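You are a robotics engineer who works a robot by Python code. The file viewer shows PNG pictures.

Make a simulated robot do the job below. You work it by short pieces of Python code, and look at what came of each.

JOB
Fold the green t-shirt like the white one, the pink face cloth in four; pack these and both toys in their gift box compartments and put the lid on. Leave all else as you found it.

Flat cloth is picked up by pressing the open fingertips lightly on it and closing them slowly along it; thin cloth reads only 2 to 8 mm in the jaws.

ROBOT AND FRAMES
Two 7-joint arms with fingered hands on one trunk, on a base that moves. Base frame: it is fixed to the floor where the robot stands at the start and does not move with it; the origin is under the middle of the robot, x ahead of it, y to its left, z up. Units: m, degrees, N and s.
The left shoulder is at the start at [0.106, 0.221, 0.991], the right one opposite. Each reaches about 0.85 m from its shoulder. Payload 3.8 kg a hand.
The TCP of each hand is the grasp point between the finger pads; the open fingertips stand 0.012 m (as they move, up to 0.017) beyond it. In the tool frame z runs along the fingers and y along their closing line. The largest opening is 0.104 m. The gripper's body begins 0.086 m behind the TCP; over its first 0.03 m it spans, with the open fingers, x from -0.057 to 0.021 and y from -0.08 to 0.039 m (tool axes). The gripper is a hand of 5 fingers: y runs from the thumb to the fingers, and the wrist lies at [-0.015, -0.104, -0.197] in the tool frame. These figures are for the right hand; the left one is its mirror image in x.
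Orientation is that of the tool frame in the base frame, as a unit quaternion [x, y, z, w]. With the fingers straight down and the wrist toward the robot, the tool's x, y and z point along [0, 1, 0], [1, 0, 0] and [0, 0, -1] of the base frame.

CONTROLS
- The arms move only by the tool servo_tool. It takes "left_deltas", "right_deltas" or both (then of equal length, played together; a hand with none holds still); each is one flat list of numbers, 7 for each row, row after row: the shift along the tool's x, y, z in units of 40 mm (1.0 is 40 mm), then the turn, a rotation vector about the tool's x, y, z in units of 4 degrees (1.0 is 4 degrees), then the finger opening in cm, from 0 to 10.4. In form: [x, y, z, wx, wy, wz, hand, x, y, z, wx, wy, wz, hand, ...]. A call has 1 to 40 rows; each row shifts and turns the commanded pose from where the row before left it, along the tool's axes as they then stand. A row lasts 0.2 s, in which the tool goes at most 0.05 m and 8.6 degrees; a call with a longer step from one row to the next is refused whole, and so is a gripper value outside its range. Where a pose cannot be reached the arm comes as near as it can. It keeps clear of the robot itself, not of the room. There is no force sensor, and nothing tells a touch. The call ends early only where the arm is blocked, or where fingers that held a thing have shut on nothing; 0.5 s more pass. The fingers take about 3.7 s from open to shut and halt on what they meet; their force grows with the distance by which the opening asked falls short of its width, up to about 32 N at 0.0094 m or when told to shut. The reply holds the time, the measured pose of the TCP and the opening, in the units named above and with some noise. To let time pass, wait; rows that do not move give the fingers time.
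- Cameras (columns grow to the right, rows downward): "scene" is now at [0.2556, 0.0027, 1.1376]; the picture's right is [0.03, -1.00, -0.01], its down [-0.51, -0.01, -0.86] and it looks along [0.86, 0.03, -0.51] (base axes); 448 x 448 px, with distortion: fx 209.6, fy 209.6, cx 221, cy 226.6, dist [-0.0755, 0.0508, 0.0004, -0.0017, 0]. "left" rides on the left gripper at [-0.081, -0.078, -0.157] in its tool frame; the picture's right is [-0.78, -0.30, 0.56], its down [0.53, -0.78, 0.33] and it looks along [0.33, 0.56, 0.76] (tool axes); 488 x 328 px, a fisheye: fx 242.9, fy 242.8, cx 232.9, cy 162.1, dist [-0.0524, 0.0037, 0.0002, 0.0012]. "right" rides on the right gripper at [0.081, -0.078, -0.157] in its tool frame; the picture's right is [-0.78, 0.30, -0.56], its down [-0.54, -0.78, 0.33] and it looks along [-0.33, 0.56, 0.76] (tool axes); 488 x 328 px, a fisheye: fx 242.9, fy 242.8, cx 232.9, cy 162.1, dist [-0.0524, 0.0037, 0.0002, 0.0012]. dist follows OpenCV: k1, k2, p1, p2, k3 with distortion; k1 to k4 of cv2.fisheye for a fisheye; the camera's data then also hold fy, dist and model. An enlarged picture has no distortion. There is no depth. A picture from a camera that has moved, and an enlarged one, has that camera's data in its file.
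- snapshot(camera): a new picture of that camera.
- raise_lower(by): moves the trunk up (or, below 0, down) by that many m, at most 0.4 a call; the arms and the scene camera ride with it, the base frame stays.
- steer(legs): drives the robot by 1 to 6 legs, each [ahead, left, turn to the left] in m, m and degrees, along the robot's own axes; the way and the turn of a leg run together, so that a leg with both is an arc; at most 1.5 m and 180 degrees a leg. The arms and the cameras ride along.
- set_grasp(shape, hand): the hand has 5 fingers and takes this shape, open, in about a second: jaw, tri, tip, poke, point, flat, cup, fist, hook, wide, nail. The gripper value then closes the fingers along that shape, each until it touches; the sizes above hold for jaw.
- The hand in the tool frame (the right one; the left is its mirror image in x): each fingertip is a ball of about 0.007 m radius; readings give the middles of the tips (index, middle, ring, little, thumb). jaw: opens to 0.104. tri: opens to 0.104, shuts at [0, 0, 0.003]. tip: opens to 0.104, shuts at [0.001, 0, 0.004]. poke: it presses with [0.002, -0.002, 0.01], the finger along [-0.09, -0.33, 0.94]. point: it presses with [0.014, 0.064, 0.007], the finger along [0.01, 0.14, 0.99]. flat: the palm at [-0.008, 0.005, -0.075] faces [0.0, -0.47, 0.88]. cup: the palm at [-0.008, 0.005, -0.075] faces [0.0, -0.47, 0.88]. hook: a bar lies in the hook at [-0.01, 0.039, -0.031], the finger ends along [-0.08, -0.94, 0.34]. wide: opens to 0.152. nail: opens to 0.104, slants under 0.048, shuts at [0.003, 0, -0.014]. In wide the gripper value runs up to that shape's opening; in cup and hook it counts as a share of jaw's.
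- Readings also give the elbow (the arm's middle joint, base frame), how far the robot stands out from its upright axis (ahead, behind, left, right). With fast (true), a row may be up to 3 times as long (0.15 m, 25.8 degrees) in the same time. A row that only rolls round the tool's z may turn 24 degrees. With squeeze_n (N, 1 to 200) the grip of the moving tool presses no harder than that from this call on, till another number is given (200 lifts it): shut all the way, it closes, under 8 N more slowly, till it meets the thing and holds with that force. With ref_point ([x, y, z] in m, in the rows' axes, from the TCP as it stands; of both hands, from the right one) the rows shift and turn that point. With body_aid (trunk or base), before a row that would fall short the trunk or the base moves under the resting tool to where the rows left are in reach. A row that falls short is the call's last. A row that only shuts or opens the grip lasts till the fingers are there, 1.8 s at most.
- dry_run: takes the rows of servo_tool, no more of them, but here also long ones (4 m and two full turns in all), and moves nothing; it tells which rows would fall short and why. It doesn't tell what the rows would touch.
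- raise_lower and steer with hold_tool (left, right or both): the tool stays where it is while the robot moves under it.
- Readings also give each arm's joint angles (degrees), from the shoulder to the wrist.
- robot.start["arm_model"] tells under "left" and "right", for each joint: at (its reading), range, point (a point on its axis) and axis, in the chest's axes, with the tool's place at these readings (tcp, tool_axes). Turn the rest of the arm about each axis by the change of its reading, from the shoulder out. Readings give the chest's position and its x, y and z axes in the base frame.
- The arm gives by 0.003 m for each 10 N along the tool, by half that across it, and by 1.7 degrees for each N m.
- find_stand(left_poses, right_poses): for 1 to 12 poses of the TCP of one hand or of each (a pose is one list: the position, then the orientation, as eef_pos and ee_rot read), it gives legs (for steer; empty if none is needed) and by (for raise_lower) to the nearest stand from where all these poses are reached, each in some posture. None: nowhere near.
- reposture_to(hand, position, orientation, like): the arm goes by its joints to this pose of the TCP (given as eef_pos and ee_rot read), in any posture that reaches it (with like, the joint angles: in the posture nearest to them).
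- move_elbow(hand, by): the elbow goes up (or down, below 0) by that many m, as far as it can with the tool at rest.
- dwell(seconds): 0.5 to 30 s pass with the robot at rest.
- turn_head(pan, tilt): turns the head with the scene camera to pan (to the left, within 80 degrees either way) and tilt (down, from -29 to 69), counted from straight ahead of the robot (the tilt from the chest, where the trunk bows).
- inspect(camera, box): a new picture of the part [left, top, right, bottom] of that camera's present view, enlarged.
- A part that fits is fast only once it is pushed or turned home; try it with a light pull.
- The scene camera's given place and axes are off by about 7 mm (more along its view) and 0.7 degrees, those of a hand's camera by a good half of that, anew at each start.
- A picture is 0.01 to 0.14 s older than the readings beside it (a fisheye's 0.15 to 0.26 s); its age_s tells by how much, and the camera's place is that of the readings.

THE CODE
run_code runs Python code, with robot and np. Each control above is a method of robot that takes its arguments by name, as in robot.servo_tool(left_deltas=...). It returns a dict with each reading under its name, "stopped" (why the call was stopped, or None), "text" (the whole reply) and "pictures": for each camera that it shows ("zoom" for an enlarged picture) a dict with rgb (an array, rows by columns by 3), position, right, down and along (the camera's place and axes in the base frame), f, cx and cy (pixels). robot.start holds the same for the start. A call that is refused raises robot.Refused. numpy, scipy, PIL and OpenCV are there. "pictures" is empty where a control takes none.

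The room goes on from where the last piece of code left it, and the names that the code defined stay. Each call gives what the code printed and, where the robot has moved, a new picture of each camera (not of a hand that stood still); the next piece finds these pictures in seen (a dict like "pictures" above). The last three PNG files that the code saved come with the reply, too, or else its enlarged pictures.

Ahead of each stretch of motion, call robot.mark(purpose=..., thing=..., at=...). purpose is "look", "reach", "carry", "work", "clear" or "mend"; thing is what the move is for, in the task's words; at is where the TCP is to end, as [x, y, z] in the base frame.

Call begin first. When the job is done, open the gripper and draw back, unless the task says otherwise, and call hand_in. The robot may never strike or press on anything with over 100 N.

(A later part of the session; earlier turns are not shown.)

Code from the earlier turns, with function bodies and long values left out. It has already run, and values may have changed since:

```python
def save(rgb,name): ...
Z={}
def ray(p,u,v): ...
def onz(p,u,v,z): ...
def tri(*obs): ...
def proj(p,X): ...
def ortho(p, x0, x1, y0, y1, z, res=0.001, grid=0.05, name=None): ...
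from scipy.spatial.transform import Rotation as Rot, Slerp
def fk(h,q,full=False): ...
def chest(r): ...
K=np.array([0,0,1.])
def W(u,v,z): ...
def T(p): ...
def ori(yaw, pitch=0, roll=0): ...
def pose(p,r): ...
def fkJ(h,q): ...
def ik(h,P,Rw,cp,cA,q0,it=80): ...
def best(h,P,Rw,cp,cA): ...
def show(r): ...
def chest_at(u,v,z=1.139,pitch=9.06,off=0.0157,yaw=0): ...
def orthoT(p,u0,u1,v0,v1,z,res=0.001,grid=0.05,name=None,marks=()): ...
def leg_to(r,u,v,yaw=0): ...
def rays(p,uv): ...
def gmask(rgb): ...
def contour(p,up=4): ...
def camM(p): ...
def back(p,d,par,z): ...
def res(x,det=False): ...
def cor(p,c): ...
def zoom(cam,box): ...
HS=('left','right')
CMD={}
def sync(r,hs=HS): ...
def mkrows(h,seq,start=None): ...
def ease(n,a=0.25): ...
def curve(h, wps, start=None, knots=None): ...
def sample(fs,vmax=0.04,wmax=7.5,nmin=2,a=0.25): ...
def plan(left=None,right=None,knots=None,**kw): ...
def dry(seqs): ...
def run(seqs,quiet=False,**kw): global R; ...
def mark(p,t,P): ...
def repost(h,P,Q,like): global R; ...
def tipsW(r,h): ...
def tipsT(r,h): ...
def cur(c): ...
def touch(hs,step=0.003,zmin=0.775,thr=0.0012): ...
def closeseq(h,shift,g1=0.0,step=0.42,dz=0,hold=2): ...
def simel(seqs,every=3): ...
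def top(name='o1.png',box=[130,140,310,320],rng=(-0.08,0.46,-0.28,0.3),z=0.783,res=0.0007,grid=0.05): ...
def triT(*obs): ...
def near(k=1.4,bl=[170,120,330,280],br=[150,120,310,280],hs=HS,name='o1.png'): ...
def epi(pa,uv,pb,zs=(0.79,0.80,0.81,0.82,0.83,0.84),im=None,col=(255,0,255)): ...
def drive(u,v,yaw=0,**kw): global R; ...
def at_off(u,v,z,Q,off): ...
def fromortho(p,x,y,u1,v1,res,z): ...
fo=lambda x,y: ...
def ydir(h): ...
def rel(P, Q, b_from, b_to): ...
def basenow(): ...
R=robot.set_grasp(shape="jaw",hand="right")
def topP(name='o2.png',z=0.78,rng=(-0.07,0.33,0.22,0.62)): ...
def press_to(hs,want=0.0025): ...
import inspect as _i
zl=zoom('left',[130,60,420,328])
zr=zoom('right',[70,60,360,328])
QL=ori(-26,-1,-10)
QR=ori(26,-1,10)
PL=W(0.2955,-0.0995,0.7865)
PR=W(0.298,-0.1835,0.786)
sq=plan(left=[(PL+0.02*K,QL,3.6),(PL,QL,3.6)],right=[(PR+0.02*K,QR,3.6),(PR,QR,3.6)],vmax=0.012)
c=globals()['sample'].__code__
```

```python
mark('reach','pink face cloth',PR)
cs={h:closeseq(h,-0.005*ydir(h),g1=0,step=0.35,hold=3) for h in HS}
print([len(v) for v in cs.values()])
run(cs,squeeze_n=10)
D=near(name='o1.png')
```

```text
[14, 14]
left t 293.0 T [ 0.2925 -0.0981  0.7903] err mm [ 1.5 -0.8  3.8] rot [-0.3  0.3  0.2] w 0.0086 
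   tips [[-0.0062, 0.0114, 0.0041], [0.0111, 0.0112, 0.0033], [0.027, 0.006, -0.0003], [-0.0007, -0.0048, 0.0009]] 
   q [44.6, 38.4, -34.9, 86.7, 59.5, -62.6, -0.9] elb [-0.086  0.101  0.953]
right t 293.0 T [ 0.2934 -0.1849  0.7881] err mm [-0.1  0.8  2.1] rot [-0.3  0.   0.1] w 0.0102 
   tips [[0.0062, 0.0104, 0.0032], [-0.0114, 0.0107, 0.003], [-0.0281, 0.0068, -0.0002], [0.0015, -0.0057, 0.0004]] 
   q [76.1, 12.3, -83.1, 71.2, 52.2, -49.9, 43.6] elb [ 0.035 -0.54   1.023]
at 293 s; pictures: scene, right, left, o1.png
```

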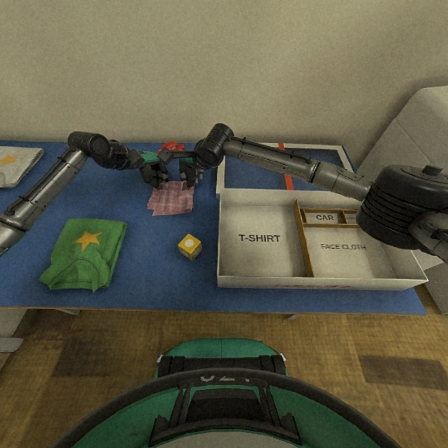

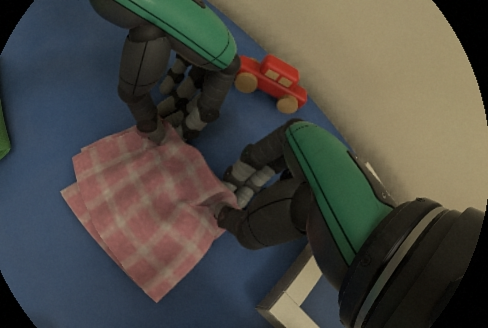

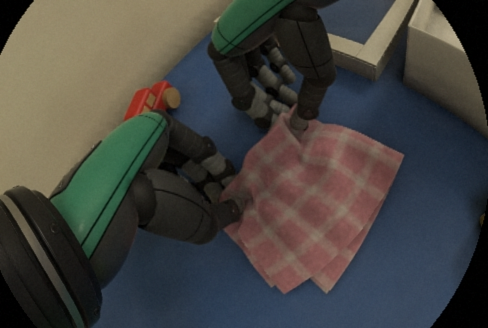

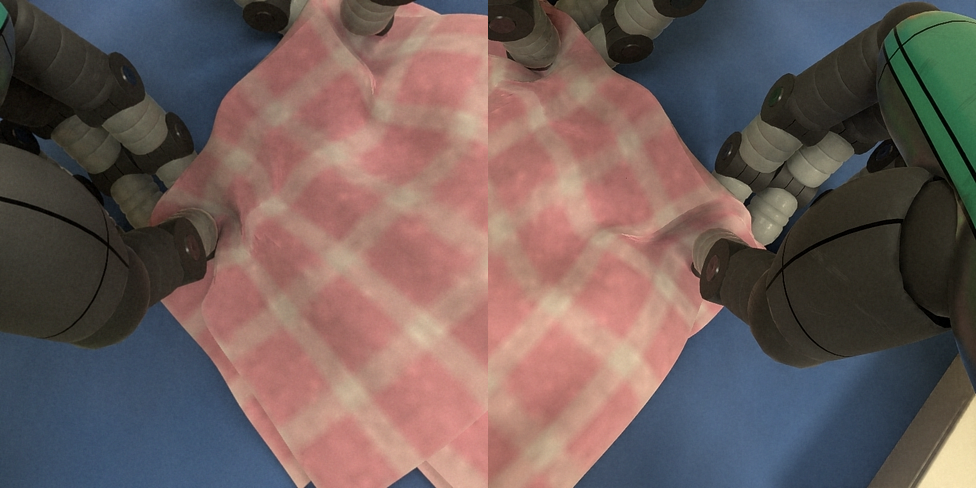

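```python
def pair(u,vc,z,sep=0.09,g=0,QL_=None,QR_=None):
    return (W(u-0.0007,vc+sep/2,z),QL_ or QL,g),(W(u+0.0007,vc-sep/2,z),QR_ or QR,g)
wp=[pair(0.289,-0.1415,0.815,0.089),pair(0.268,-0.1415,0.865,0.092),pair(0.22,-0.145,0.92,0.093)]
sq=plan(left=[w[0] for w in wp],right=[w[1] for w in wp],vmax=0.016)
print(len(sq['left'])); dry(sq); simel(sq)
mark('carry','pink face cloth',wp[-1][1][0])
run(sq)
D=near(name='o1.png',bl=[150,100,390,328],br=[100,100,340,328])
```

```text
13
dry 13 every row is in reach
left fingertips at the last pose, as now bent (base frame): [[0.833, -0.223, 0.917], [0.838, -0.207, 0.915], [0.838, -0.19, 0.915], [0.847, -0.174, 0.924], [0.819, -0.213, 0.919]]
right fingertips at the last pose, as now bent (base frame): [[0.843, -0.294, 0.918], [0.853, -0.307, 0.915], [0.859, -0.324, 0.915], [0.87, -0.337, 0.924], [0.833, -0.307, 0.919]]
left elbow min z 0.953 end [-0.111  0.149  0.989] margin 32 err 0.1 q [ 45.  50. -27. 112.  66. -77.  14.]
right elbow min z 1.024 end [ 0.041 -0.587  1.071] margin 35 err 0.1 q [ 85.  21. -78.  98.  56. -69.  55.]
left t 296.2 T [ 0.2189 -0.0975  0.9198] err mm [-0.4  1.  -0.2] rot [0.1 0.  0.1] w 0.0032 
   tips [[-0.0076, 0.0095, 0.004], [0.0116, 0.0089, 0.0036], [0.0268, 0.0048, -0.0003], [0.0003, -0.0061, 0.0018]] 
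   q [44.3, 50.2, -26.5, 111.8, 66.0, -77.5, 13.9] elb [-0.111  0.149  0.989]
right t 296.2 T [ 0.2209 -0.19    0.9206] err mm [0.2 1.5 0.6] rot [-0.2 -0.   0.1] w 0.0077 
   tips [[0.0061, 0.0091, 0.0041], [-0.0106, 0.0102, 0.004], [-0.0278, 0.0048, 0.0006], [0.0008, -0.0082, 0.0009]] 
   q [84.1, 21.2, -77.2, 98.2, 54.7, -69.0, 55.4] elb [ 0.04  -0.585  1.069]
at 296 s; pictures: scene, right, left, o1.png
```

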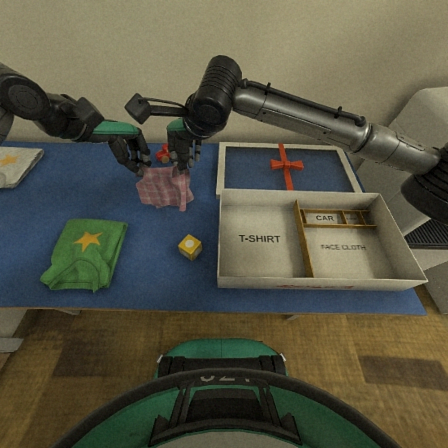

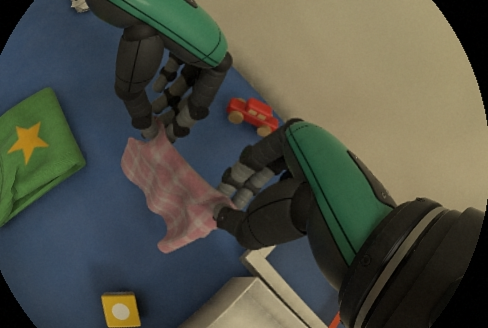

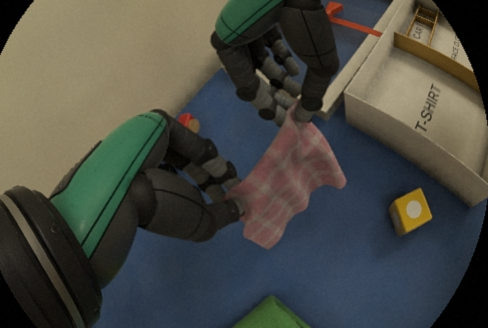

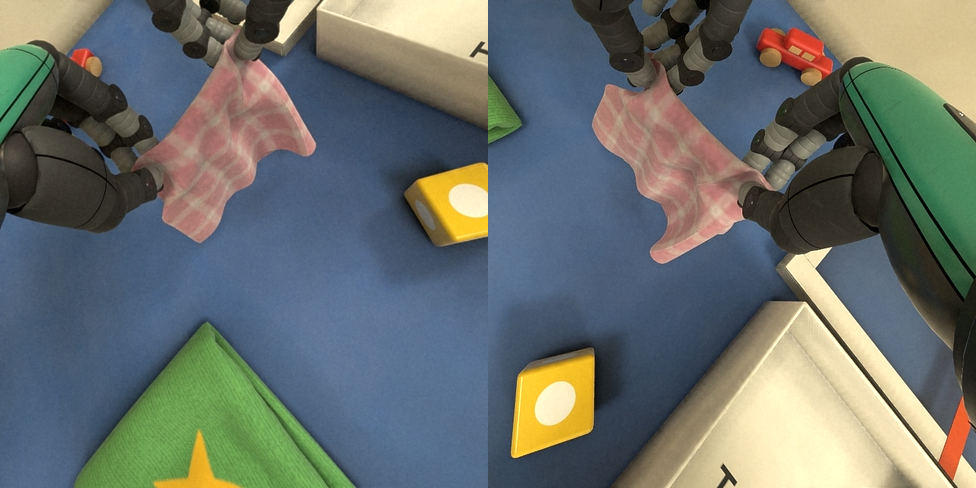

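```python
z1=zoom('scene',[115,130,215,230]); save(z1['rgb'],'o1.png')
D=near(name='o2.png',bl=[200,90,360,260],br=[100,110,260,280])
```

```text
at 298 s; pictures: o1.png, o2.png
```

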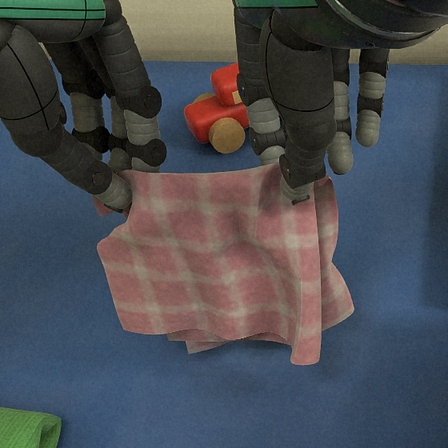

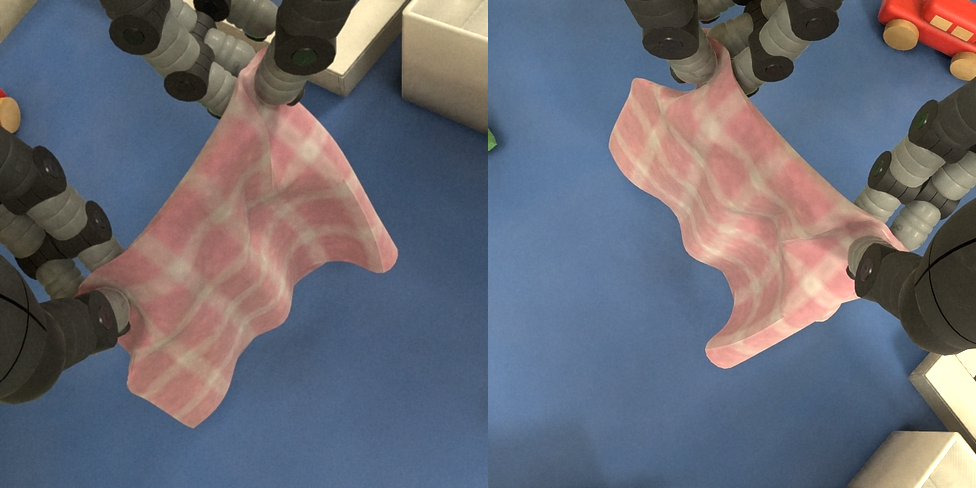

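```python
print(triT((D['left'],385,268),(D['right'],235,364),(z1,308,363)))
print(triT((D['left'],193,427),(D['right'],122,148),(z1,124,332)))
print(triT((D['left'],128,385),(D['right'],148,80),(z1,98,243)))
wp=[pair(0.212,-0.16,0.962,0.092),pair(0.2,-0.225,0.978,0.092),pair(0.19,-0.315,0.978,0.092)]
sq=plan(left=[w[0] for w in wp],right=[w[1] for w in wp],vmax=0.025)
print(len(sq['left'])); dry(sq); simel(sq)
print(basenow())
```

```text
(array([ 0.1767, -0.187 ,  0.8229]), [0.0053, 0.0037, 0.0032])
(array([ 0.1939, -0.0801,  0.8317]), [0.0013, 0.001, 0.0009])
(array([ 0.2023, -0.084 ,  0.8946]), [0.002, 0.0017, 0.0016])
12
dry 12 every row is in reach
left fingertips at the last pose, as now bent (base frame): [[0.825, -0.396, 0.975], [0.828, -0.379, 0.973], [0.828, -0.362, 0.973], [0.836, -0.346, 0.982], [0.812, -0.385, 0.976]]
right fingertips at the last pose, as now bent (base frame): [[0.834, -0.466, 0.975], [0.844, -0.48, 0.972], [0.85, -0.497, 0.973], [0.861, -0.51, 0.982], [0.823, -0.48, 0.977]]
left elbow min z 0.99 end [-0.02   0.056  0.991] margin 24 err 0.0 q [ 62.  29. -43. 116.  52. -91.  37.]
right elbow min z 1.071 end [-0.04  -0.726  1.093] margin 24 err 0.0 q [ 83.  53. -66. 120.  71. -70.  43.]
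(np.float64(-0.29156069956345126), np.float64(-0.2926096520452989), 0.9000000000000004)
at 298 s; pictures: scene
```

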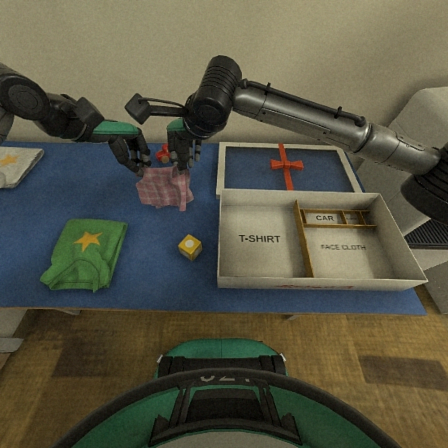

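```python
mark('carry','pink face cloth',W(0.06,-0.635,0.978))
run(sq)
drive(-0.42,-0.57,0.0)
print(basenow()); show(R)
D=near(name='o1.png',bl=[150,60,420,328],br=[70,60,340,328])
```

```text
left t 300.3 T [ 0.1889 -0.2683  0.9773] err mm [-0.4  0.7 -0.7] rot [ 0.1  0.  -0.1] w 0.0018 
   tips [[-0.0061, 0.0099, 0.0042], [0.0111, 0.0086, 0.0031], [0.027, 0.0027, -0.0002], [0.0003, -0.0061, 0.0018]] 
   q [62.2, 29.0, -43.3, 115.8, 52.7, -90.9, 38.0] elb [-0.019  0.058  0.992]
right t 300.3 T [ 0.1897 -0.3597  0.9774] err mm [-1.   1.3 -0.6] rot [-0.1  0.2  0.1] w 0.0077 
   tips [[0.0061, 0.0091, 0.0041], [-0.0106, 0.0102, 0.004], [-0.0278, 0.0048, 0.0006], [0.0008, -0.0082, 0.0009]] 
   q [83.6, 53.3, -66.6, 119.9, 71.1, -70.3, 43.8] elb [-0.039 -0.726  1.093]
drive None [-0.4192 -0.5758  0.    ] 0.8 chest [-0.4036 -0.5752  1.1398]
(np.float64(-0.41923750594038334), np.float64(-0.575811352452248), 0.8000000000000007)
t 303.4 stopped None base [0.2546, -0.7712, 8.4] chest [0.27, -0.7685, 1.1398] [0.9783, 0.1366, -0.1558] out [0.54, 0.38, 0.42, 0.51] travel [-0.213, 0.243]
left T [ 0.0638 -0.5573  0.9777] w 0.0018 q [62.1, 29.1, -43.2, 115.9, 52.7, -90.8, 37.9] elb [-0.142 -0.228  0.992]
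right T [ 0.0647 -0.6485  0.978 ] w 0.0061 q [83.8, 52.9, -66.7, 119.7, 70.8, -70.8, 43.9] elb [-0.168 -1.012  1.094]
at 304 s; pictures: scene, right, left, o1.png
```

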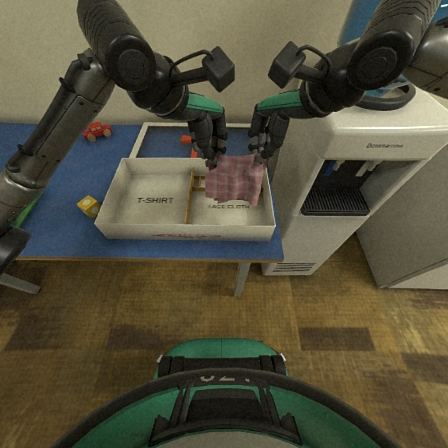

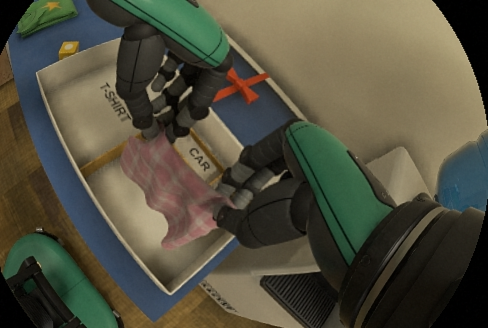

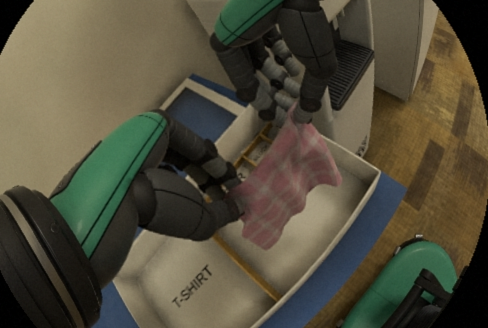

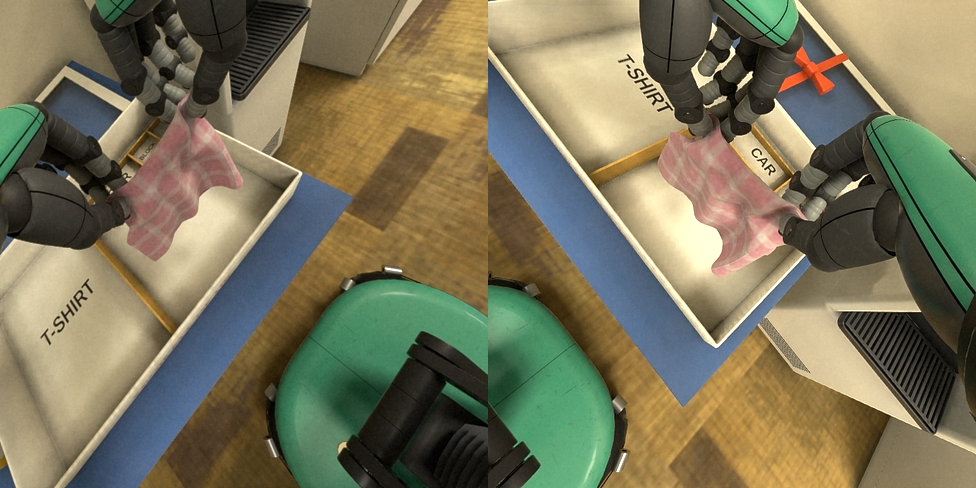

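```python
print('corner',triT((D['left'],301,173),(D['right'],227,347)))
zl=zoom('left',[130,60,420,328]); zr=zoom('right',[50,60,340,328])
a=orthoT(zl,-0.05,0.26,-0.74,-0.44,0.845,res=0.0006,grid=0.02,name='o1.png')
a=orthoT(zr,-0.05,0.26,-0.74,-0.44,0.783,res=0.0006,grid=0.02,name='o2.png')
z1=zoom('scene',[170,130,290,250]); save(z1['rgb'],'o3.png')
```

```text
corner (array([-0.0095, -0.6963,  0.8451]), [0.001, 0.001])
at 304 s; pictures: o1.png, o2.png, o3.png
```

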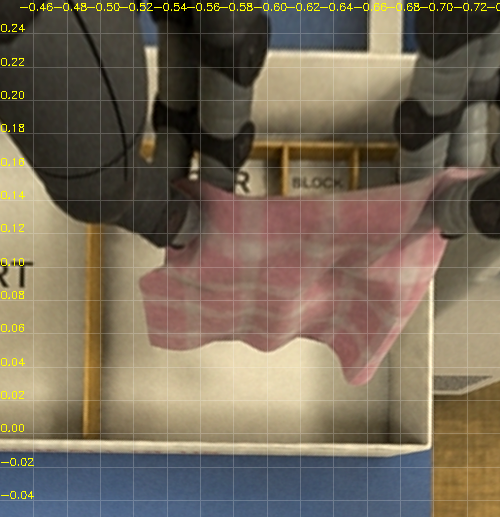

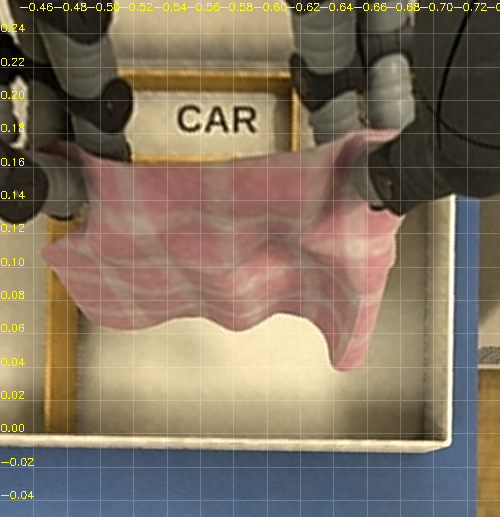

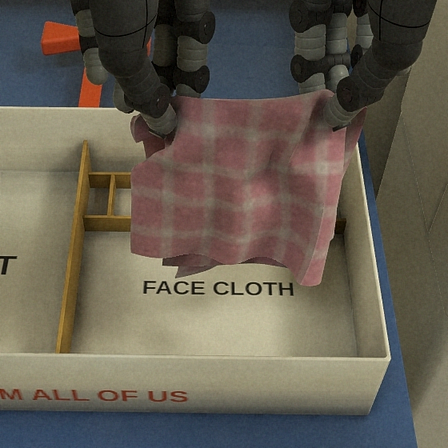

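```python
vc=-0.592
wp=[pair(0.056,-0.595,0.935,0.091),pair(0.034,vc,0.905,0.091)]
sq=plan(left=[w[0] for w in wp],right=[w[1] for w in wp],vmax=0.016)
print(len(sq['left'])); dry(sq); simel(sq)
mark('carry','pink face cloth',W(0.13,-0.637,0.815))
run(sq)
D=near(name='o1.png',bl=[190,90,390,290],br=[90,100,290,300])
z1=zoom('scene',[170,130,290,250]); save(z1['rgb'],'o3.png')
```

```text
7
dry 7 every row is in reach
left fingertips at the last pose, as now bent (base frame): [[0.707, -0.692, 0.902], [0.71, -0.675, 0.9], [0.711, -0.658, 0.9], [0.718, -0.642, 0.909], [0.694, -0.681, 0.903]]
right fingertips at the last pose, as now bent (base frame): [[0.717, -0.762, 0.903], [0.726, -0.776, 0.899], [0.731, -0.793, 0.9], [0.743, -0.806, 0.909], [0.706, -0.775, 0.903]]
left elbow min z 0.961 end [-0.186 -0.199  0.961] margin 21 err 0.1 q [ 51.  36. -46. 123.  46. -83.  39.]
right elbow min z 1.068 end [-0.183 -1.018  1.068] margin 18 err 0.1 q [ 76.  55. -72. 126.  60. -64.  49.]
left t 305.4 T [ 0.0327 -0.5469  0.9047] err mm [-0.6 -0.4 -0.3] rot [0.2 0.1 0. ] w 0.0018 
   tips [[-0.006, 0.0085, 0.004], [0.0111, 0.0086, 0.0031], [0.027, 0.0027, -0.0002], [0.0003, -0.0061, 0.0018]] 
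   q [50.4, 35.7, -45.8, 123.5, 46.0, -83.4, 39.4] elb [-0.186 -0.2    0.96 ]
right t 305.4 T [ 0.0344 -0.6372  0.9049] err mm [-0.3  0.3 -0.1] rot [ 0.2 -0.1 -0.3] w 0.0061 
   tips [[0.0058, 0.0092, 0.0026], [-0.0106, 0.0093, 0.0039], [-0.028, 0.0047, -0.0007], [0.001, -0.0075, 0.0019]] 
   q [75.1, 54.8, -71.3, 125.6, 59.6, -64.6, 48.5] elb [-0.183 -1.018  1.065]
at 306 s; pictures: scene, right, left, o1.png, o3.png
```

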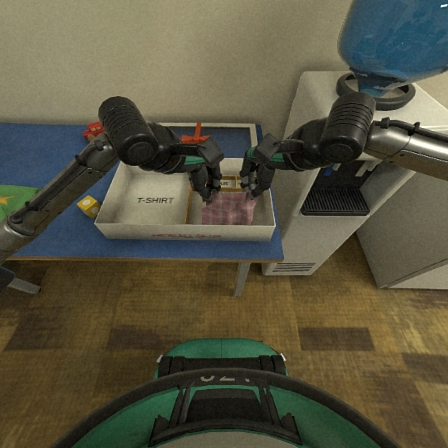

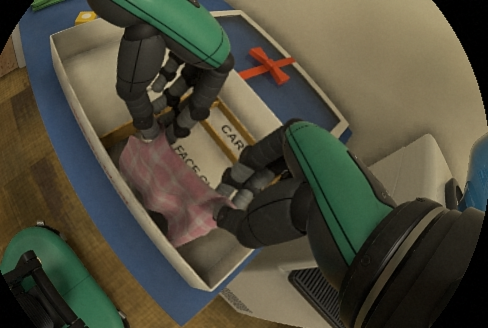

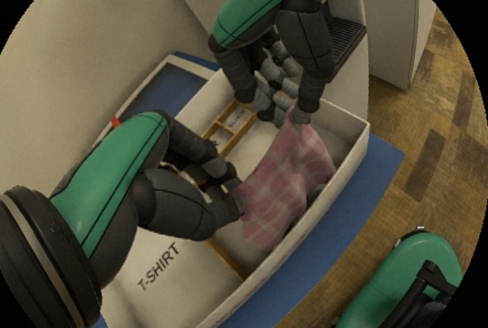

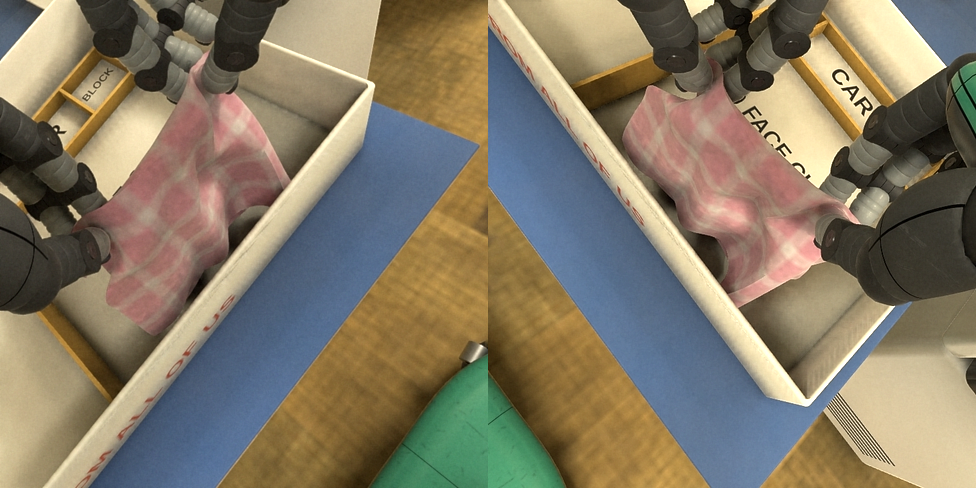

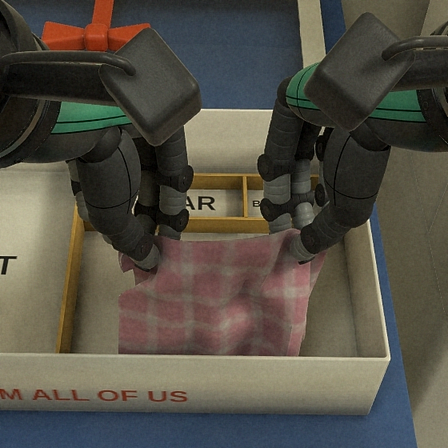

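```python
wp=[pair(0.038,vc,0.886,0.092),pair(0.064,vc,0.860,0.093),pair(0.10,vc,0.830,0.094),pair(0.126,vc,0.811,0.095)]
sq=plan(left=[w[0] for w in wp],right=[w[1] for w in wp],vmax=0.013)
print(len(sq['left'])); simel(sq)
run(sq)
D=near(name='o1.png',bl=[190,110,400,320],br=[80,110,290,320])
z1=zoom('scene',[170,130,290,250]); save(z1['rgb'],'o3.png')
```

```text
15
left elbow min z 0.947 end [-0.177 -0.23   0.947] margin 21 err 0.2 q [ 50.  29. -50.  98.  44. -67.  26.]
right elbow min z 1.031 end [-0.156 -0.977  1.031] margin 19 err 0.2 q [ 71.  44. -76. 100.  58. -52.  36.]
left t 309.1 T [ 0.1243 -0.545   0.8098] err mm [-1.  -0.5 -1.2] rot [0.2 0.1 0.2] w 0.0006 
   tips [[-0.0077, 0.0093, 0.0052], [0.0102, 0.0073, 0.0031], [0.027, 0.0024, -0.0002], [-0.0016, -0.0042, 0.0017]] 
   q [49.9, 28.9, -49.5, 98.0, 43.5, -67.2, 25.8] elb [-0.177 -0.232  0.945]
right t 309.1 T [ 0.126  -0.6385  0.8104] err mm [-0.7  1.  -0.6] rot [ 0.2 -0.1 -0.4] w 0.0046 
   tips [[0.0071, 0.0083, 0.0035], [-0.0115, 0.0082, 0.003], [-0.028, 0.0047, -0.0007], [0.0011, -0.0063, 0.0012]] 
   q [70.7, 43.9, -76.1, 100.0, 57.8, -51.7, 35.6] elb [-0.156 -0.977  1.031]
at 310 s; pictures: scene, right, left, o1.png, o3.png
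```

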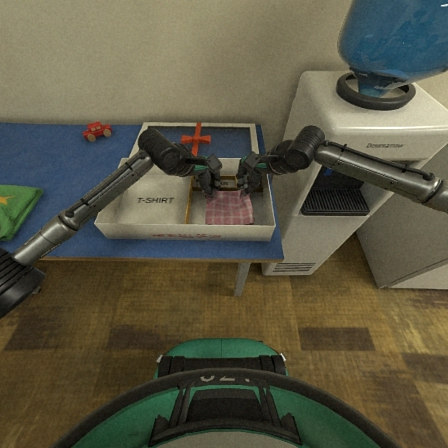

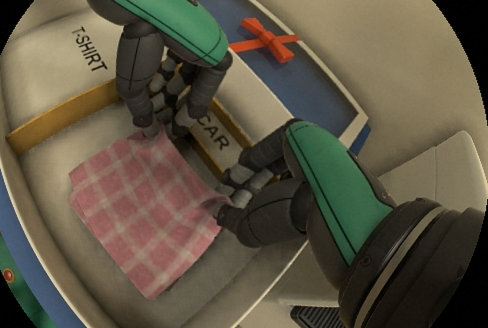

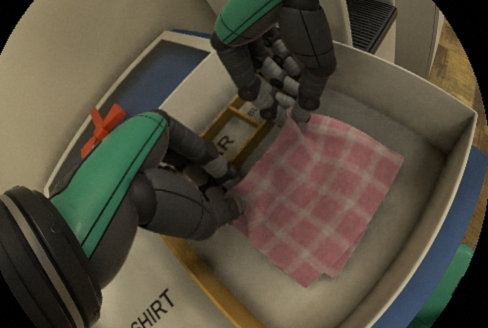

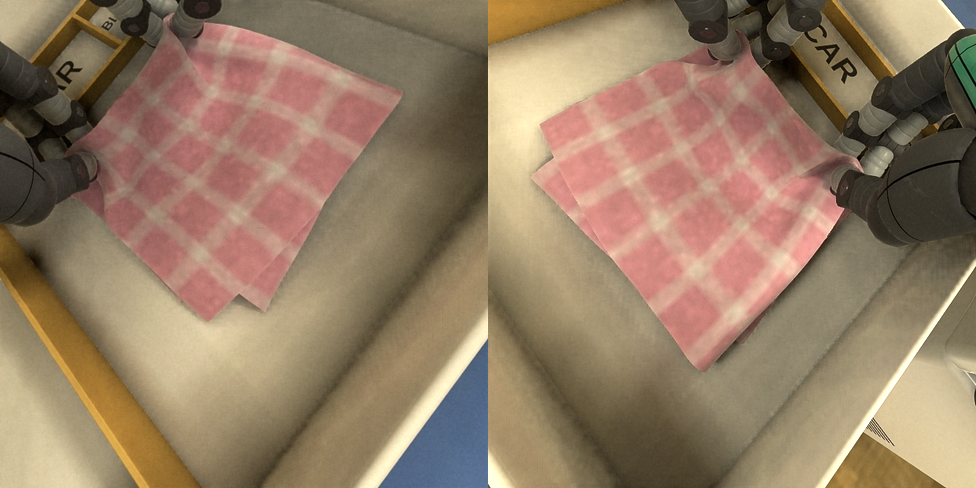

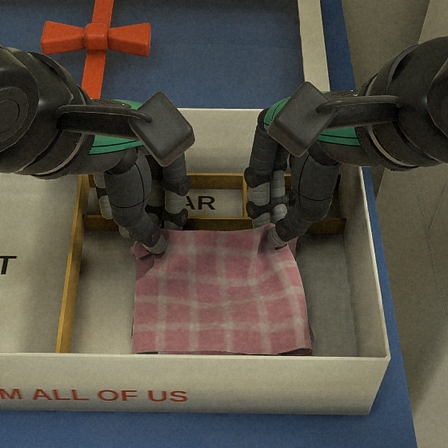

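```python
zl=zoom('left',[150,80,430,328]); zr=zoom('right',[40,80,320,328])
a=orthoT(zl,-0.03,0.22,-0.72,-0.46,0.786,res=0.0005,grid=0.02,name='o1.png')
a=orthoT(zr,-0.03,0.22,-0.72,-0.46,0.786,res=0.0005,grid=0.02,name='o2.png')
for h in HS: print(np.round(tipsT(R,h),3))
```

```text
[[ 0.129 -0.557  0.806]
 [ 0.135 -0.54   0.805]
 [ 0.138 -0.522  0.805]
 [ 0.147 -0.508  0.814]
 [ 0.12  -0.545  0.808]]
[[ 0.13  -0.628  0.808]
 [ 0.138 -0.645  0.805]
 [ 0.142 -0.661  0.806]
 [ 0.151 -0.675  0.815]
 [ 0.12  -0.64   0.81 ]]
at 310 s; pictures: o1.png, o2.png
```

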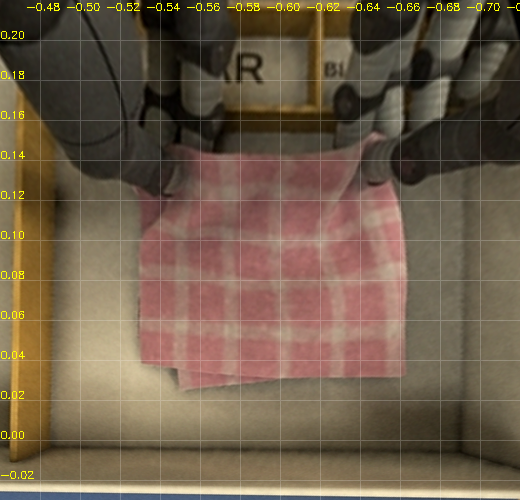

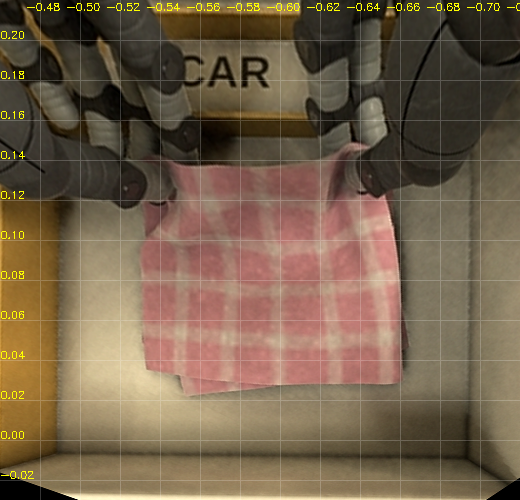

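```python
wp=[pair(0.125,vc,0.814,0.095,g=1.6),pair(0.123,vc,0.819,0.096,g=3.0),pair(0.122,vc,0.845,0.098,g=3.4)]
sq=plan(left=[w[0] for w in wp],right=[w[1] for w in wp],knots=[0,0.35,0.65,1],vmax=0.012,nmin=10)
print(len(sq['left']),[round(x[2],1) for x in sq['left']])
mark('clear','pink face cloth',wp[-1][1][0])
run(sq)
D=near(name='o1.png',bl=[170,110,380,320],br=[100,110,310,320])
z1=zoom('scene',[170,130,290,250]); save(z1['rgb'],'o3.png')
```

```text
10 [0.1, 0.5, 1.1, 1.7, 2.3, 2.9, 3.1, 3.3, 3.4, 3.4]
left t 313.0 T [ 0.1207 -0.543   0.8442] err mm [-0.6 -0.  -0.8] rot [0.1 0.2 0.1] w 0.0334 
   tips [[-0.0062, 0.0243, 0.0041], [0.011, 0.0238, 0.0046], [0.0272, 0.0236, 0.0], [-0.0006, -0.0241, 0.0028]] 
   q [52.0, 29.6, -47.9, 101.4, 45.3, -71.7, 27.1] elb [-0.172 -0.228  0.954]
right t 313.0 T [ 0.1222 -0.6412  0.8451] err mm [-0.5 -0.2  0.1] rot [ 0.1 -0.2 -0.3] w 0.0318 
   tips [[0.0061, 0.0238, 0.0038], [-0.0118, 0.0237, 0.0037], [-0.0278, 0.0244, -0.0001], [0.0005, -0.0251, 0.003]] 
   q [72.9, 45.6, -74.0, 103.4, 60.2, -55.6, 36.1] elb [-0.156 -0.984  1.042]
at 313 s; pictures: scene, right, left, o1.png, o3.png
```

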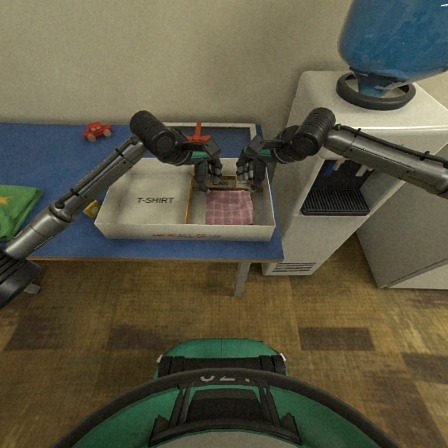

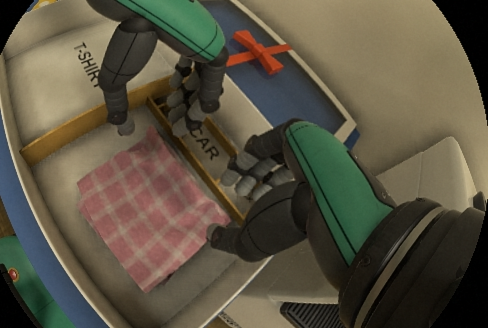

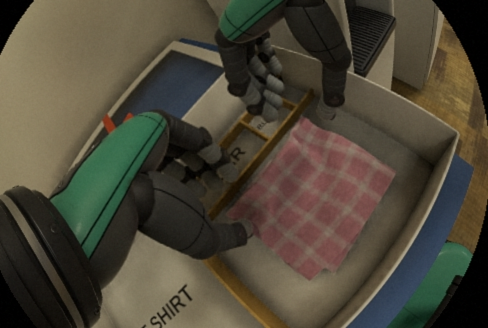

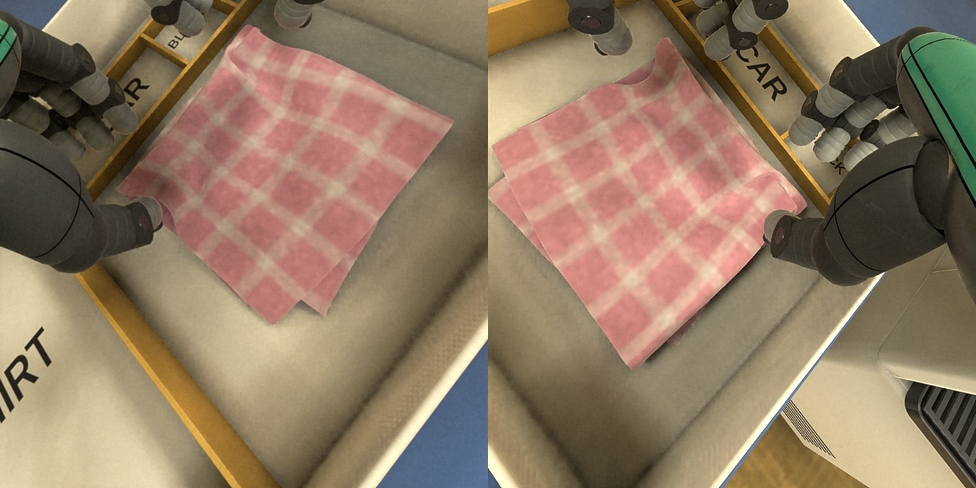

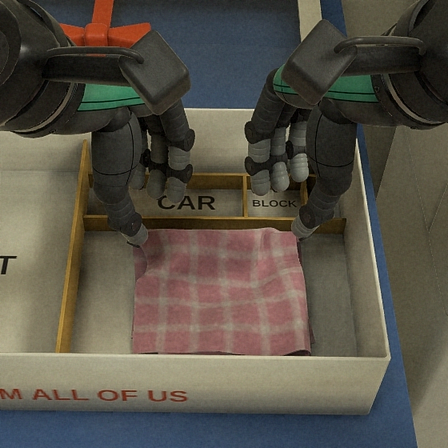

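```python
Z['cL6']=zoom('left',[180,60,340,220]); Z['cR6']=zoom('right',[130,60,290,220])
save(np.clip(np.hstack([Z['cL6']['rgb'],Z['cR6']['rgb']])*1.4,0,255).astype(np.uint8),'o1.png')
Z['cS6']=zoom('scene',[180,150,270,240]); save(Z['cS6']['rgb'],'o2.png')
Z['L6']=zoom('scene',[0,100,150,250]); save(Z['L6']['rgb'],'o3.png')
```

```text
at 313 s; pictures: o1.png, o2.png, o3.png
```

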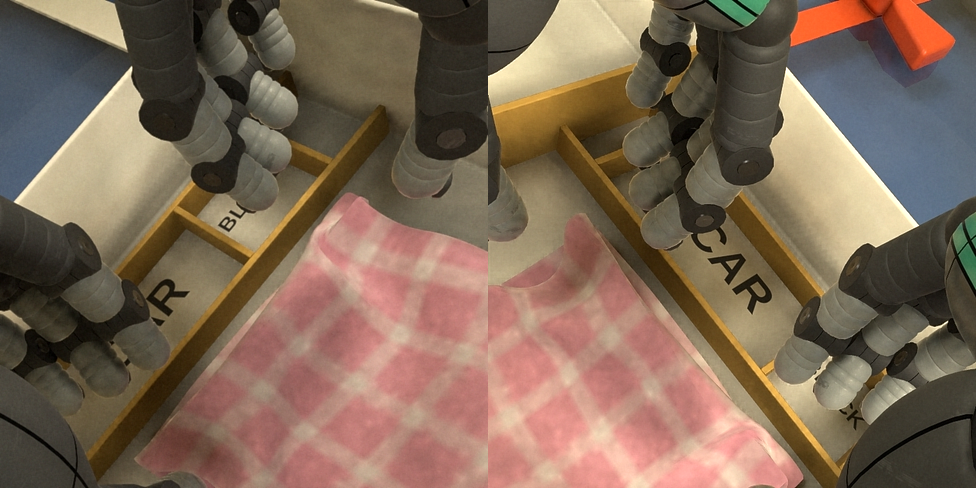

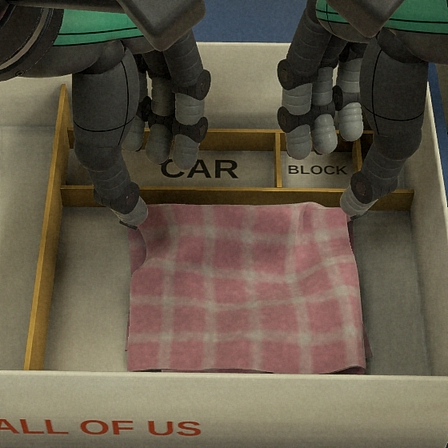

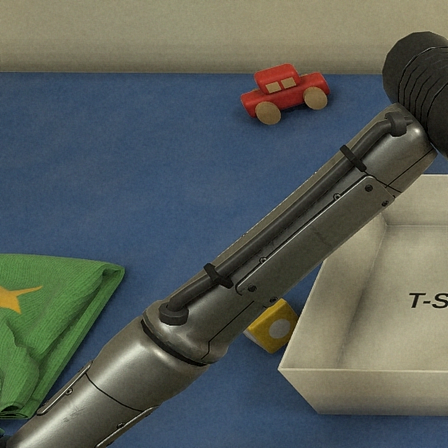

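```python
L_,R_,S_=Z['cL6'],Z['cR6'],Z['cS6']
print('junction car/block near',triT((L_,250,259),(R_,764-488,373),(S_,279,189)))
for nm,p,x,y in [('L near junction',L_,250,259),('L far junction',L_,177,209),('L block right near',L_,332,164),('L near right end',L_,381,107),
                 ('R near left end',R_,563-488,127),('R car left near',R_,597-488,164),('R junction',R_,764-488,373),('R far rail',R_,741-488,193),('R far rail2',R_,822-488,292),
                 ('S nj',S_,279,189),('S fj',S_,278,131),('S br',S_,357,131),('S cl',S_,85,188)]:
    for z in (0.798,0.802):
        p3=onz(p,x,y,z); print(nm,z,np.round(p3,4),end=' | ')
    print()
```

```text
junction car/block near (array([ 0.1622, -0.6177,  0.7919]), [0.0023, 0.002, 0.0022])
L near junction 0.798 [ 0.8317 -0.7324  0.798 ] | L near junction 0.802 [ 0.8292 -0.7317  0.802 ] | 
L far junction 0.798 [ 0.876  -0.7289  0.798 ] | L far junction 0.802 [ 0.8726 -0.7283  0.802 ] | 
L block right near 0.798 [ 0.8368 -0.7818  0.798 ] | L block right near 0.802 [ 0.8341 -0.7802  0.802 ] | 
L near right end 0.798 [ 0.8399 -0.8118  0.798 ] | L near right end 0.802 [ 0.8371 -0.8096  0.802 ] | 
R near left end 0.798 [ 0.8141 -0.6094  0.798 ] | R near left end 0.802 [ 0.8122 -0.6122  0.802 ] | 
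R car left near 0.798 [ 0.8182 -0.6297  0.798 ] | R car left near 0.802 [ 0.8162 -0.6321  0.802 ] | 
R junction 0.798 [ 0.8315 -0.7381  0.798 ] | R junction 0.802 [ 0.8293 -0.7386  0.802 ] | 
R far rail 0.798 [ 0.8707 -0.6625  0.798 ] | R far rail 0.802 [ 0.8678 -0.6644  0.802 ] | 
R far rail2 0.798 [ 0.8778 -0.7195  0.798 ] | R far rail2 0.802 [ 0.8748 -0.7203  0.802 ] | 
S nj 0.798 [ 0.8335 -0.7367  0.798 ] | S nj 0.802 [ 0.8297 -0.7368  0.802 ] | 
S fj 0.798 [ 0.8818 -0.7315  0.798 ] | S fj 0.802 [ 0.8775 -0.7316  0.802 ] | 
S br 0.798 [ 0.8884 -0.7797  0.798 ] | S br 0.802 [ 0.8841 -0.7794  0.802 ] | 
S cl 0.798 [ 0.8188 -0.6231  0.798 ] | S cl 0.802 [ 0.8151 -0.6242  0.802 ] |
at 313 s; pictures: none, as the robot has not moved
```

```python
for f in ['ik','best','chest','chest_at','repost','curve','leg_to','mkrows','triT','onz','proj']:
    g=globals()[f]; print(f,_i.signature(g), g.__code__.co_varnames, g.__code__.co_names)
print(robot.start['arm_model']['left'].keys() if isinstance(robot.start['arm_model']['left'],dict) else type(robot.start['arm_model']['left']))
m=robot.start['arm_model']['left']
for k,v in m.items():
    print(k, v if not isinstance(v,list) else [ (j.get('range') if isinstance(j,dict) else j) for j in v])
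print(chest(R))
```

```text
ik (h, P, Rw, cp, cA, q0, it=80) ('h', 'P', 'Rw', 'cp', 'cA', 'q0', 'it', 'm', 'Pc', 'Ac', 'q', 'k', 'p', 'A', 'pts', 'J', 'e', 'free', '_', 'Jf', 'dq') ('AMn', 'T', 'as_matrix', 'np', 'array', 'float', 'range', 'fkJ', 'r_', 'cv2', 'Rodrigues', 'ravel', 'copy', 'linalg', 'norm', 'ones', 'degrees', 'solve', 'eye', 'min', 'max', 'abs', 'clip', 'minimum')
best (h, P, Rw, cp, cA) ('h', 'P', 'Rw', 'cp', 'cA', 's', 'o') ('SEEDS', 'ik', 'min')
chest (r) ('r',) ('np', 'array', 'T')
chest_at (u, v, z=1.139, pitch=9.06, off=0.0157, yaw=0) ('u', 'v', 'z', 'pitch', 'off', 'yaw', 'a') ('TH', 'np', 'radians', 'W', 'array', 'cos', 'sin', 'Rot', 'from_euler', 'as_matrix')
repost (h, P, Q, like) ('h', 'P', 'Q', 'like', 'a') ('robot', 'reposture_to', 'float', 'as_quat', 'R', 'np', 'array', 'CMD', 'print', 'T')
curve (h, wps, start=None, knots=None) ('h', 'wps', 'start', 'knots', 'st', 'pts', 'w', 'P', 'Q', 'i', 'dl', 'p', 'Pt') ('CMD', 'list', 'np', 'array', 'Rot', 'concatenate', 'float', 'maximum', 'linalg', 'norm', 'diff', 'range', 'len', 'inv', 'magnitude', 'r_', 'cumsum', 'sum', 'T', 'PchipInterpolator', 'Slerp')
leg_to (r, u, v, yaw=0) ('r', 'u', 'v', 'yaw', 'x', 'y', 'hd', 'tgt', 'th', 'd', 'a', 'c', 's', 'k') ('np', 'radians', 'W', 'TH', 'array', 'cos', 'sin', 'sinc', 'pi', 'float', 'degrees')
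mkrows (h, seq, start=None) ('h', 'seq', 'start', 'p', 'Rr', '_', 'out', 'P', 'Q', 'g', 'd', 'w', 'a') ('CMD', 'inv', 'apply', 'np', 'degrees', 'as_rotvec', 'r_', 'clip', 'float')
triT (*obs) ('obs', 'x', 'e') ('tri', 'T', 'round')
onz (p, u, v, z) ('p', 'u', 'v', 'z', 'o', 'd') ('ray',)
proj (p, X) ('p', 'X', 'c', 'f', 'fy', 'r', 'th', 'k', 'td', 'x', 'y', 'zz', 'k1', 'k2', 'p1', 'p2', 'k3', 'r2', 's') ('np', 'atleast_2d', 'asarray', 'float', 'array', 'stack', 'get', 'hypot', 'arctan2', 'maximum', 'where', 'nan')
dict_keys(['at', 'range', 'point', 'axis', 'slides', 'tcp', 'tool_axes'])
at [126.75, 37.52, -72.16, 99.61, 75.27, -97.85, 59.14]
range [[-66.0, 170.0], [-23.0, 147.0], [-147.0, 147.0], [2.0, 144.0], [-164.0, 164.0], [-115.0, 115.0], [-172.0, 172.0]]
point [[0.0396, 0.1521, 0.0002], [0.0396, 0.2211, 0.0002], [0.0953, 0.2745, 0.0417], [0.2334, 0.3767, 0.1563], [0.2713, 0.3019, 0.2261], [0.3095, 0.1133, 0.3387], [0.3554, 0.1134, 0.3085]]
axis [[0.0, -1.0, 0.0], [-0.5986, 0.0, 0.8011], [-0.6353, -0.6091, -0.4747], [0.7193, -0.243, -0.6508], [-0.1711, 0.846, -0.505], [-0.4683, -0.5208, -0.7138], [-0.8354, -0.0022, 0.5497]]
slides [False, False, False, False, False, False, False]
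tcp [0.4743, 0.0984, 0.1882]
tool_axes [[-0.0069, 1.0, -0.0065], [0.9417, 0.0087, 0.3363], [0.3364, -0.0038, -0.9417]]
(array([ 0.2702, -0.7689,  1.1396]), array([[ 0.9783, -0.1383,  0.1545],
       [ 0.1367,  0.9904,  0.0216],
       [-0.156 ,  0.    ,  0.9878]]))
at 313 s; pictures: none, as the robot has not moved
```

```python
def simpath(h,q0,wps,base,cz=1.139,n=6,verbose=True):
    cp,cA=chest_at(base[0],base[1],z=cz,yaw=base[2] if len(base)>2 else 0)
    q=np.array(q0,float); out=[]
    for i in range(len(wps)):
        P0,Q0=wps[max(i-1,0)][:2]; P1,Q1=wps[i][:2]
        sl=Slerp([0,1],Rot.concatenate([Q0,Q1]))
        for s in (np.linspace(0,1,n+1)[1:] if i else [1.0]):
            r=ik(h,P0+(P1-P0)*s,sl(s),cp,cA,q); q=r[0]
        out.append(r)
        if verbose: print('  ',h,np.round(T(P1),3),'q',np.round(q).astype(int),'rest',[np.round(x,3) if np.ndim(x)==0 else np.round(T(x),2) for x in r[1:]])
    return q
r=ik('left',CMD['left'][0],CMD['left'][1],*chest(R),R['left_joint angles']); print(r)
def pw(lst,sep=0.095): 
    w=[pair(*x,sep) for x in lst]; return {'left':[a[0] for a in w],'right':[a[1] for a in w]}
b0=basenow()
for bv in (-0.17,):
    A=pw([(0.122,-0.592,0.845),(0.125,-0.58,0.91),(0.15,b0[1]+(0.04-bv),0.92)])
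    B=pw([(0.15,0.04,0.92),(0.15,0.04,0.79),(0.12,0.04,0.88),(0.06,0.03,0.98),(0.06,-0.1,1.05),(0.06,-0.38,1.05),(0.035,-0.38,0.97),(0.17,-0.38,0.825)])
    for h in HS:
        q=simpath(h,R[h+'_joint angles'],A[h],b0,verbose=False)
        simpath(h,q,B[h],(-0.42,bv,0))
```

```text
(array([ 51.9988,  29.5894, -47.8015, 101.2317,  45.3333, -71.5367,  27.0924]), np.float64(0.003043704361710039), np.float64(42.768271897696664), array([ 0.4543, -0.3934,  0.9537]))
   left [0.149 0.088 0.92 ] q [ 51  52 -28  95  73 -75   1] rest [np.float64(0.163), np.float64(39.839), array([-0.22,  0.27,  1.01])]
   left [0.149 0.088 0.79 ] q [ 40  49 -31  89  69 -60  -7] rest [np.float64(0.004), np.float64(54.541), array([-0.24,  0.26,  0.97])]
   left [0.119 0.087 0.88 ] q [ 41  57 -26 102  73 -69   2] rest [np.float64(0.001), np.float64(42.141), array([-0.25,  0.29,  1.  ])]
   left [0.059 0.078 0.98 ] q [ 42  67 -18 117  82 -77  13] rest [np.float64(0.002), np.float64(26.955), array([-0.27,  0.32,  1.05])]
   left [ 0.059 -0.052  1.05 ] q [ 68  44 -33 118  71 -93  33] rest [np.float64(0.004), np.float64(21.589), array([-0.16,  0.24,  1.04])]
   left [ 0.059 -0.332  1.05 ] q [ 85   1 -58  92  51 -92  52] rest [np.float64(0.025), np.float64(22.822), array([-0.08,  0.03,  1.08])]
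   left [ 0.034 -0.332  0.97 ] q [ 76   6 -64 100  44 -88  57] rest [np.float64(0.001), np.float64(27.307), array([-0.09,  0.05,  1.03])]
   left [ 0.169 -0.332  0.825] q [ 72  -1 -68  62  43 -59  37] rest [np.float64(0.042), np.float64(21.538), array([-0.1 ,  0.02,  1.01])]
   right [ 0.151 -0.007  0.92 ] q [ 86   4 -76  72  56 -65  46] rest [np.float64(0.106), np.float64(26.764), array([-0.08, -0.38,  1.07])]
   right [ 0.151 -0.007  0.79 ] q [ 76   2 -83  65  49 -52  46] rest [np.float64(0.005), np.float64(24.925), array([-0.09, -0.37,  1.02])]
   right [ 0.121 -0.007  0.88 ] q [ 82   7 -79  80  51 -64  52] rest [np.float64(0.001), np.float64(29.566), array([-0.08, -0.4 ,  1.05])]
   right [ 0.061 -0.017  0.98 ] q [ 89  11 -73  96  56 -78  60] rest [np.float64(0.002), np.float64(33.608), array([-0.08, -0.42,  1.09])]
   right [ 0.061 -0.148  1.05 ] q [ 91  31 -62 110  69 -84  51] rest [np.float64(0.002), np.float64(31.176), array([-0.1 , -0.52,  1.11])]
   right [ 0.061 -0.428  1.05 ] q [ 77  76 -47 113  96 -75  13] rest [np.float64(0.032), np.float64(31.19), array([-0.27, -0.67,  1.12])]
   right [ 0.036 -0.427  0.97 ] q [ 67  85 -52 122  94 -60  12] rest [np.float64(0.001), np.float64(22.397), array([-0.32, -0.68,  1.12])]
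   right [ 0.171 -0.427  0.825] q [ 63  57 -60  85  83 -52  -3] rest [np.float64(0.017), np.float64(58.578), array([-0.21, -0.62,  1.04])]
at 313 s; pictures: none, as the robot has not moved
```

```python
QLs=ori(-26,-8,-10); QRs=ori(26,-8,10)
b0=basenow(); vt=b0[1]+0.21
wp=[pair(0.124,-0.585,0.89,0.098,3.6),pair(0.135,-0.50,0.91,0.098,4.2,ori(-26,-4,-10),ori(26,-4,10)),pair(0.148,vt,0.90,0.098,4.6,QLs,QRs)]
sq=plan(left=[w[0] for w in wp],right=[w[1] for w in wp],vmax=0.035)
print(len(sq['left'])); dry(sq); simel(sq)
mark('reach','green t-shirt',W(0.15,0.04,0.90))
run(sq)
drive(-0.42,-0.17,0.0)
print(basenow()); show(R)
D=near(name='o1.png',bl=[150,60,420,328],br=[70,60,340,328])
```

```text
12
dry 12 every row is in reach
left fingertips at the last pose, as now bent (base frame): [[0.802, -0.453, 0.894], [0.807, -0.437, 0.891], [0.812, -0.422, 0.892], [0.821, -0.406, 0.901], [0.758, -0.432, 0.901]]
right fingertips at the last pose, as now bent (base frame): [[0.812, -0.518, 0.894], [0.821, -0.532, 0.891], [0.831, -0.546, 0.892], [0.842, -0.559, 0.901], [0.775, -0.55, 0.901]]
left elbow min z 0.956 end [-0.201 -0.145  1.009] margin 34 err 0.1 q [ 55.  48. -32.  90.  71. -81.   1.]
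right elbow min z 1.044 end [-0.077 -0.768  1.076] margin 23 err 0.1 q [ 86.   0. -76.  65.  62. -68.  42.]
left t 315.9 T [ 0.1461 -0.3164  0.9001] err mm [-1.2  0.3  0.1] rot [-0.1  0.1 -0.3] w 0.0454 
   tips [[-0.006, 0.0303, 0.0043], [0.0112, 0.0303, 0.0039], [0.0277, 0.0303, 0.0002], [0.0008, -0.0305, 0.0032]] 
   q [54.9, 48.8, -32.6, 90.7, 70.9, -80.4, 1.4] elb [-0.203 -0.145  1.01 ]
right t 315.9 T [ 0.1477 -0.4147  0.9005] err mm [-1.   0.   0.5] rot [-0.1  0.1 -0.1] w 0.044 
   tips [[0.007, 0.0294, 0.0044], [-0.0108, 0.03, 0.0039], [-0.0284, 0.0301, -0.0001], [0.0001, -0.0309, 0.0034]] 
   q [86.1, 0.6, -76.2, 65.2, 61.6, -68.1, 41.7] elb [-0.076 -0.77   1.076]
drive None [-0.4145 -0.1729  0.    ] -0.7 chest [-0.4004 -0.1734  1.1404]
(np.float64(-0.4145080250937593), np.float64(-0.1728974757851352), -0.6999999999999993)
t 318.5 stopped None base [0.206, -0.3712, 6.9] chest [0.22, -0.3698, 1.1404] [0.9809, 0.1176, -0.155] out [0.64, 0.38, 0.51, 0.36] travel [-0.213, 0.243]
left T [0.155  0.0741 0.8992] w 0.0454 q [55.0, 48.7, -32.7, 90.5, 70.9, -80.4, 1.4] elb [-0.191  0.251  1.01 ]
right T [ 0.1542 -0.0236  0.8998] w 0.044 q [86.0, 0.6, -76.2, 65.1, 61.6, -68.0, 41.6] elb [-0.078 -0.376  1.076]
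at 318 s; pictures: scene, right, left, o1.png
```

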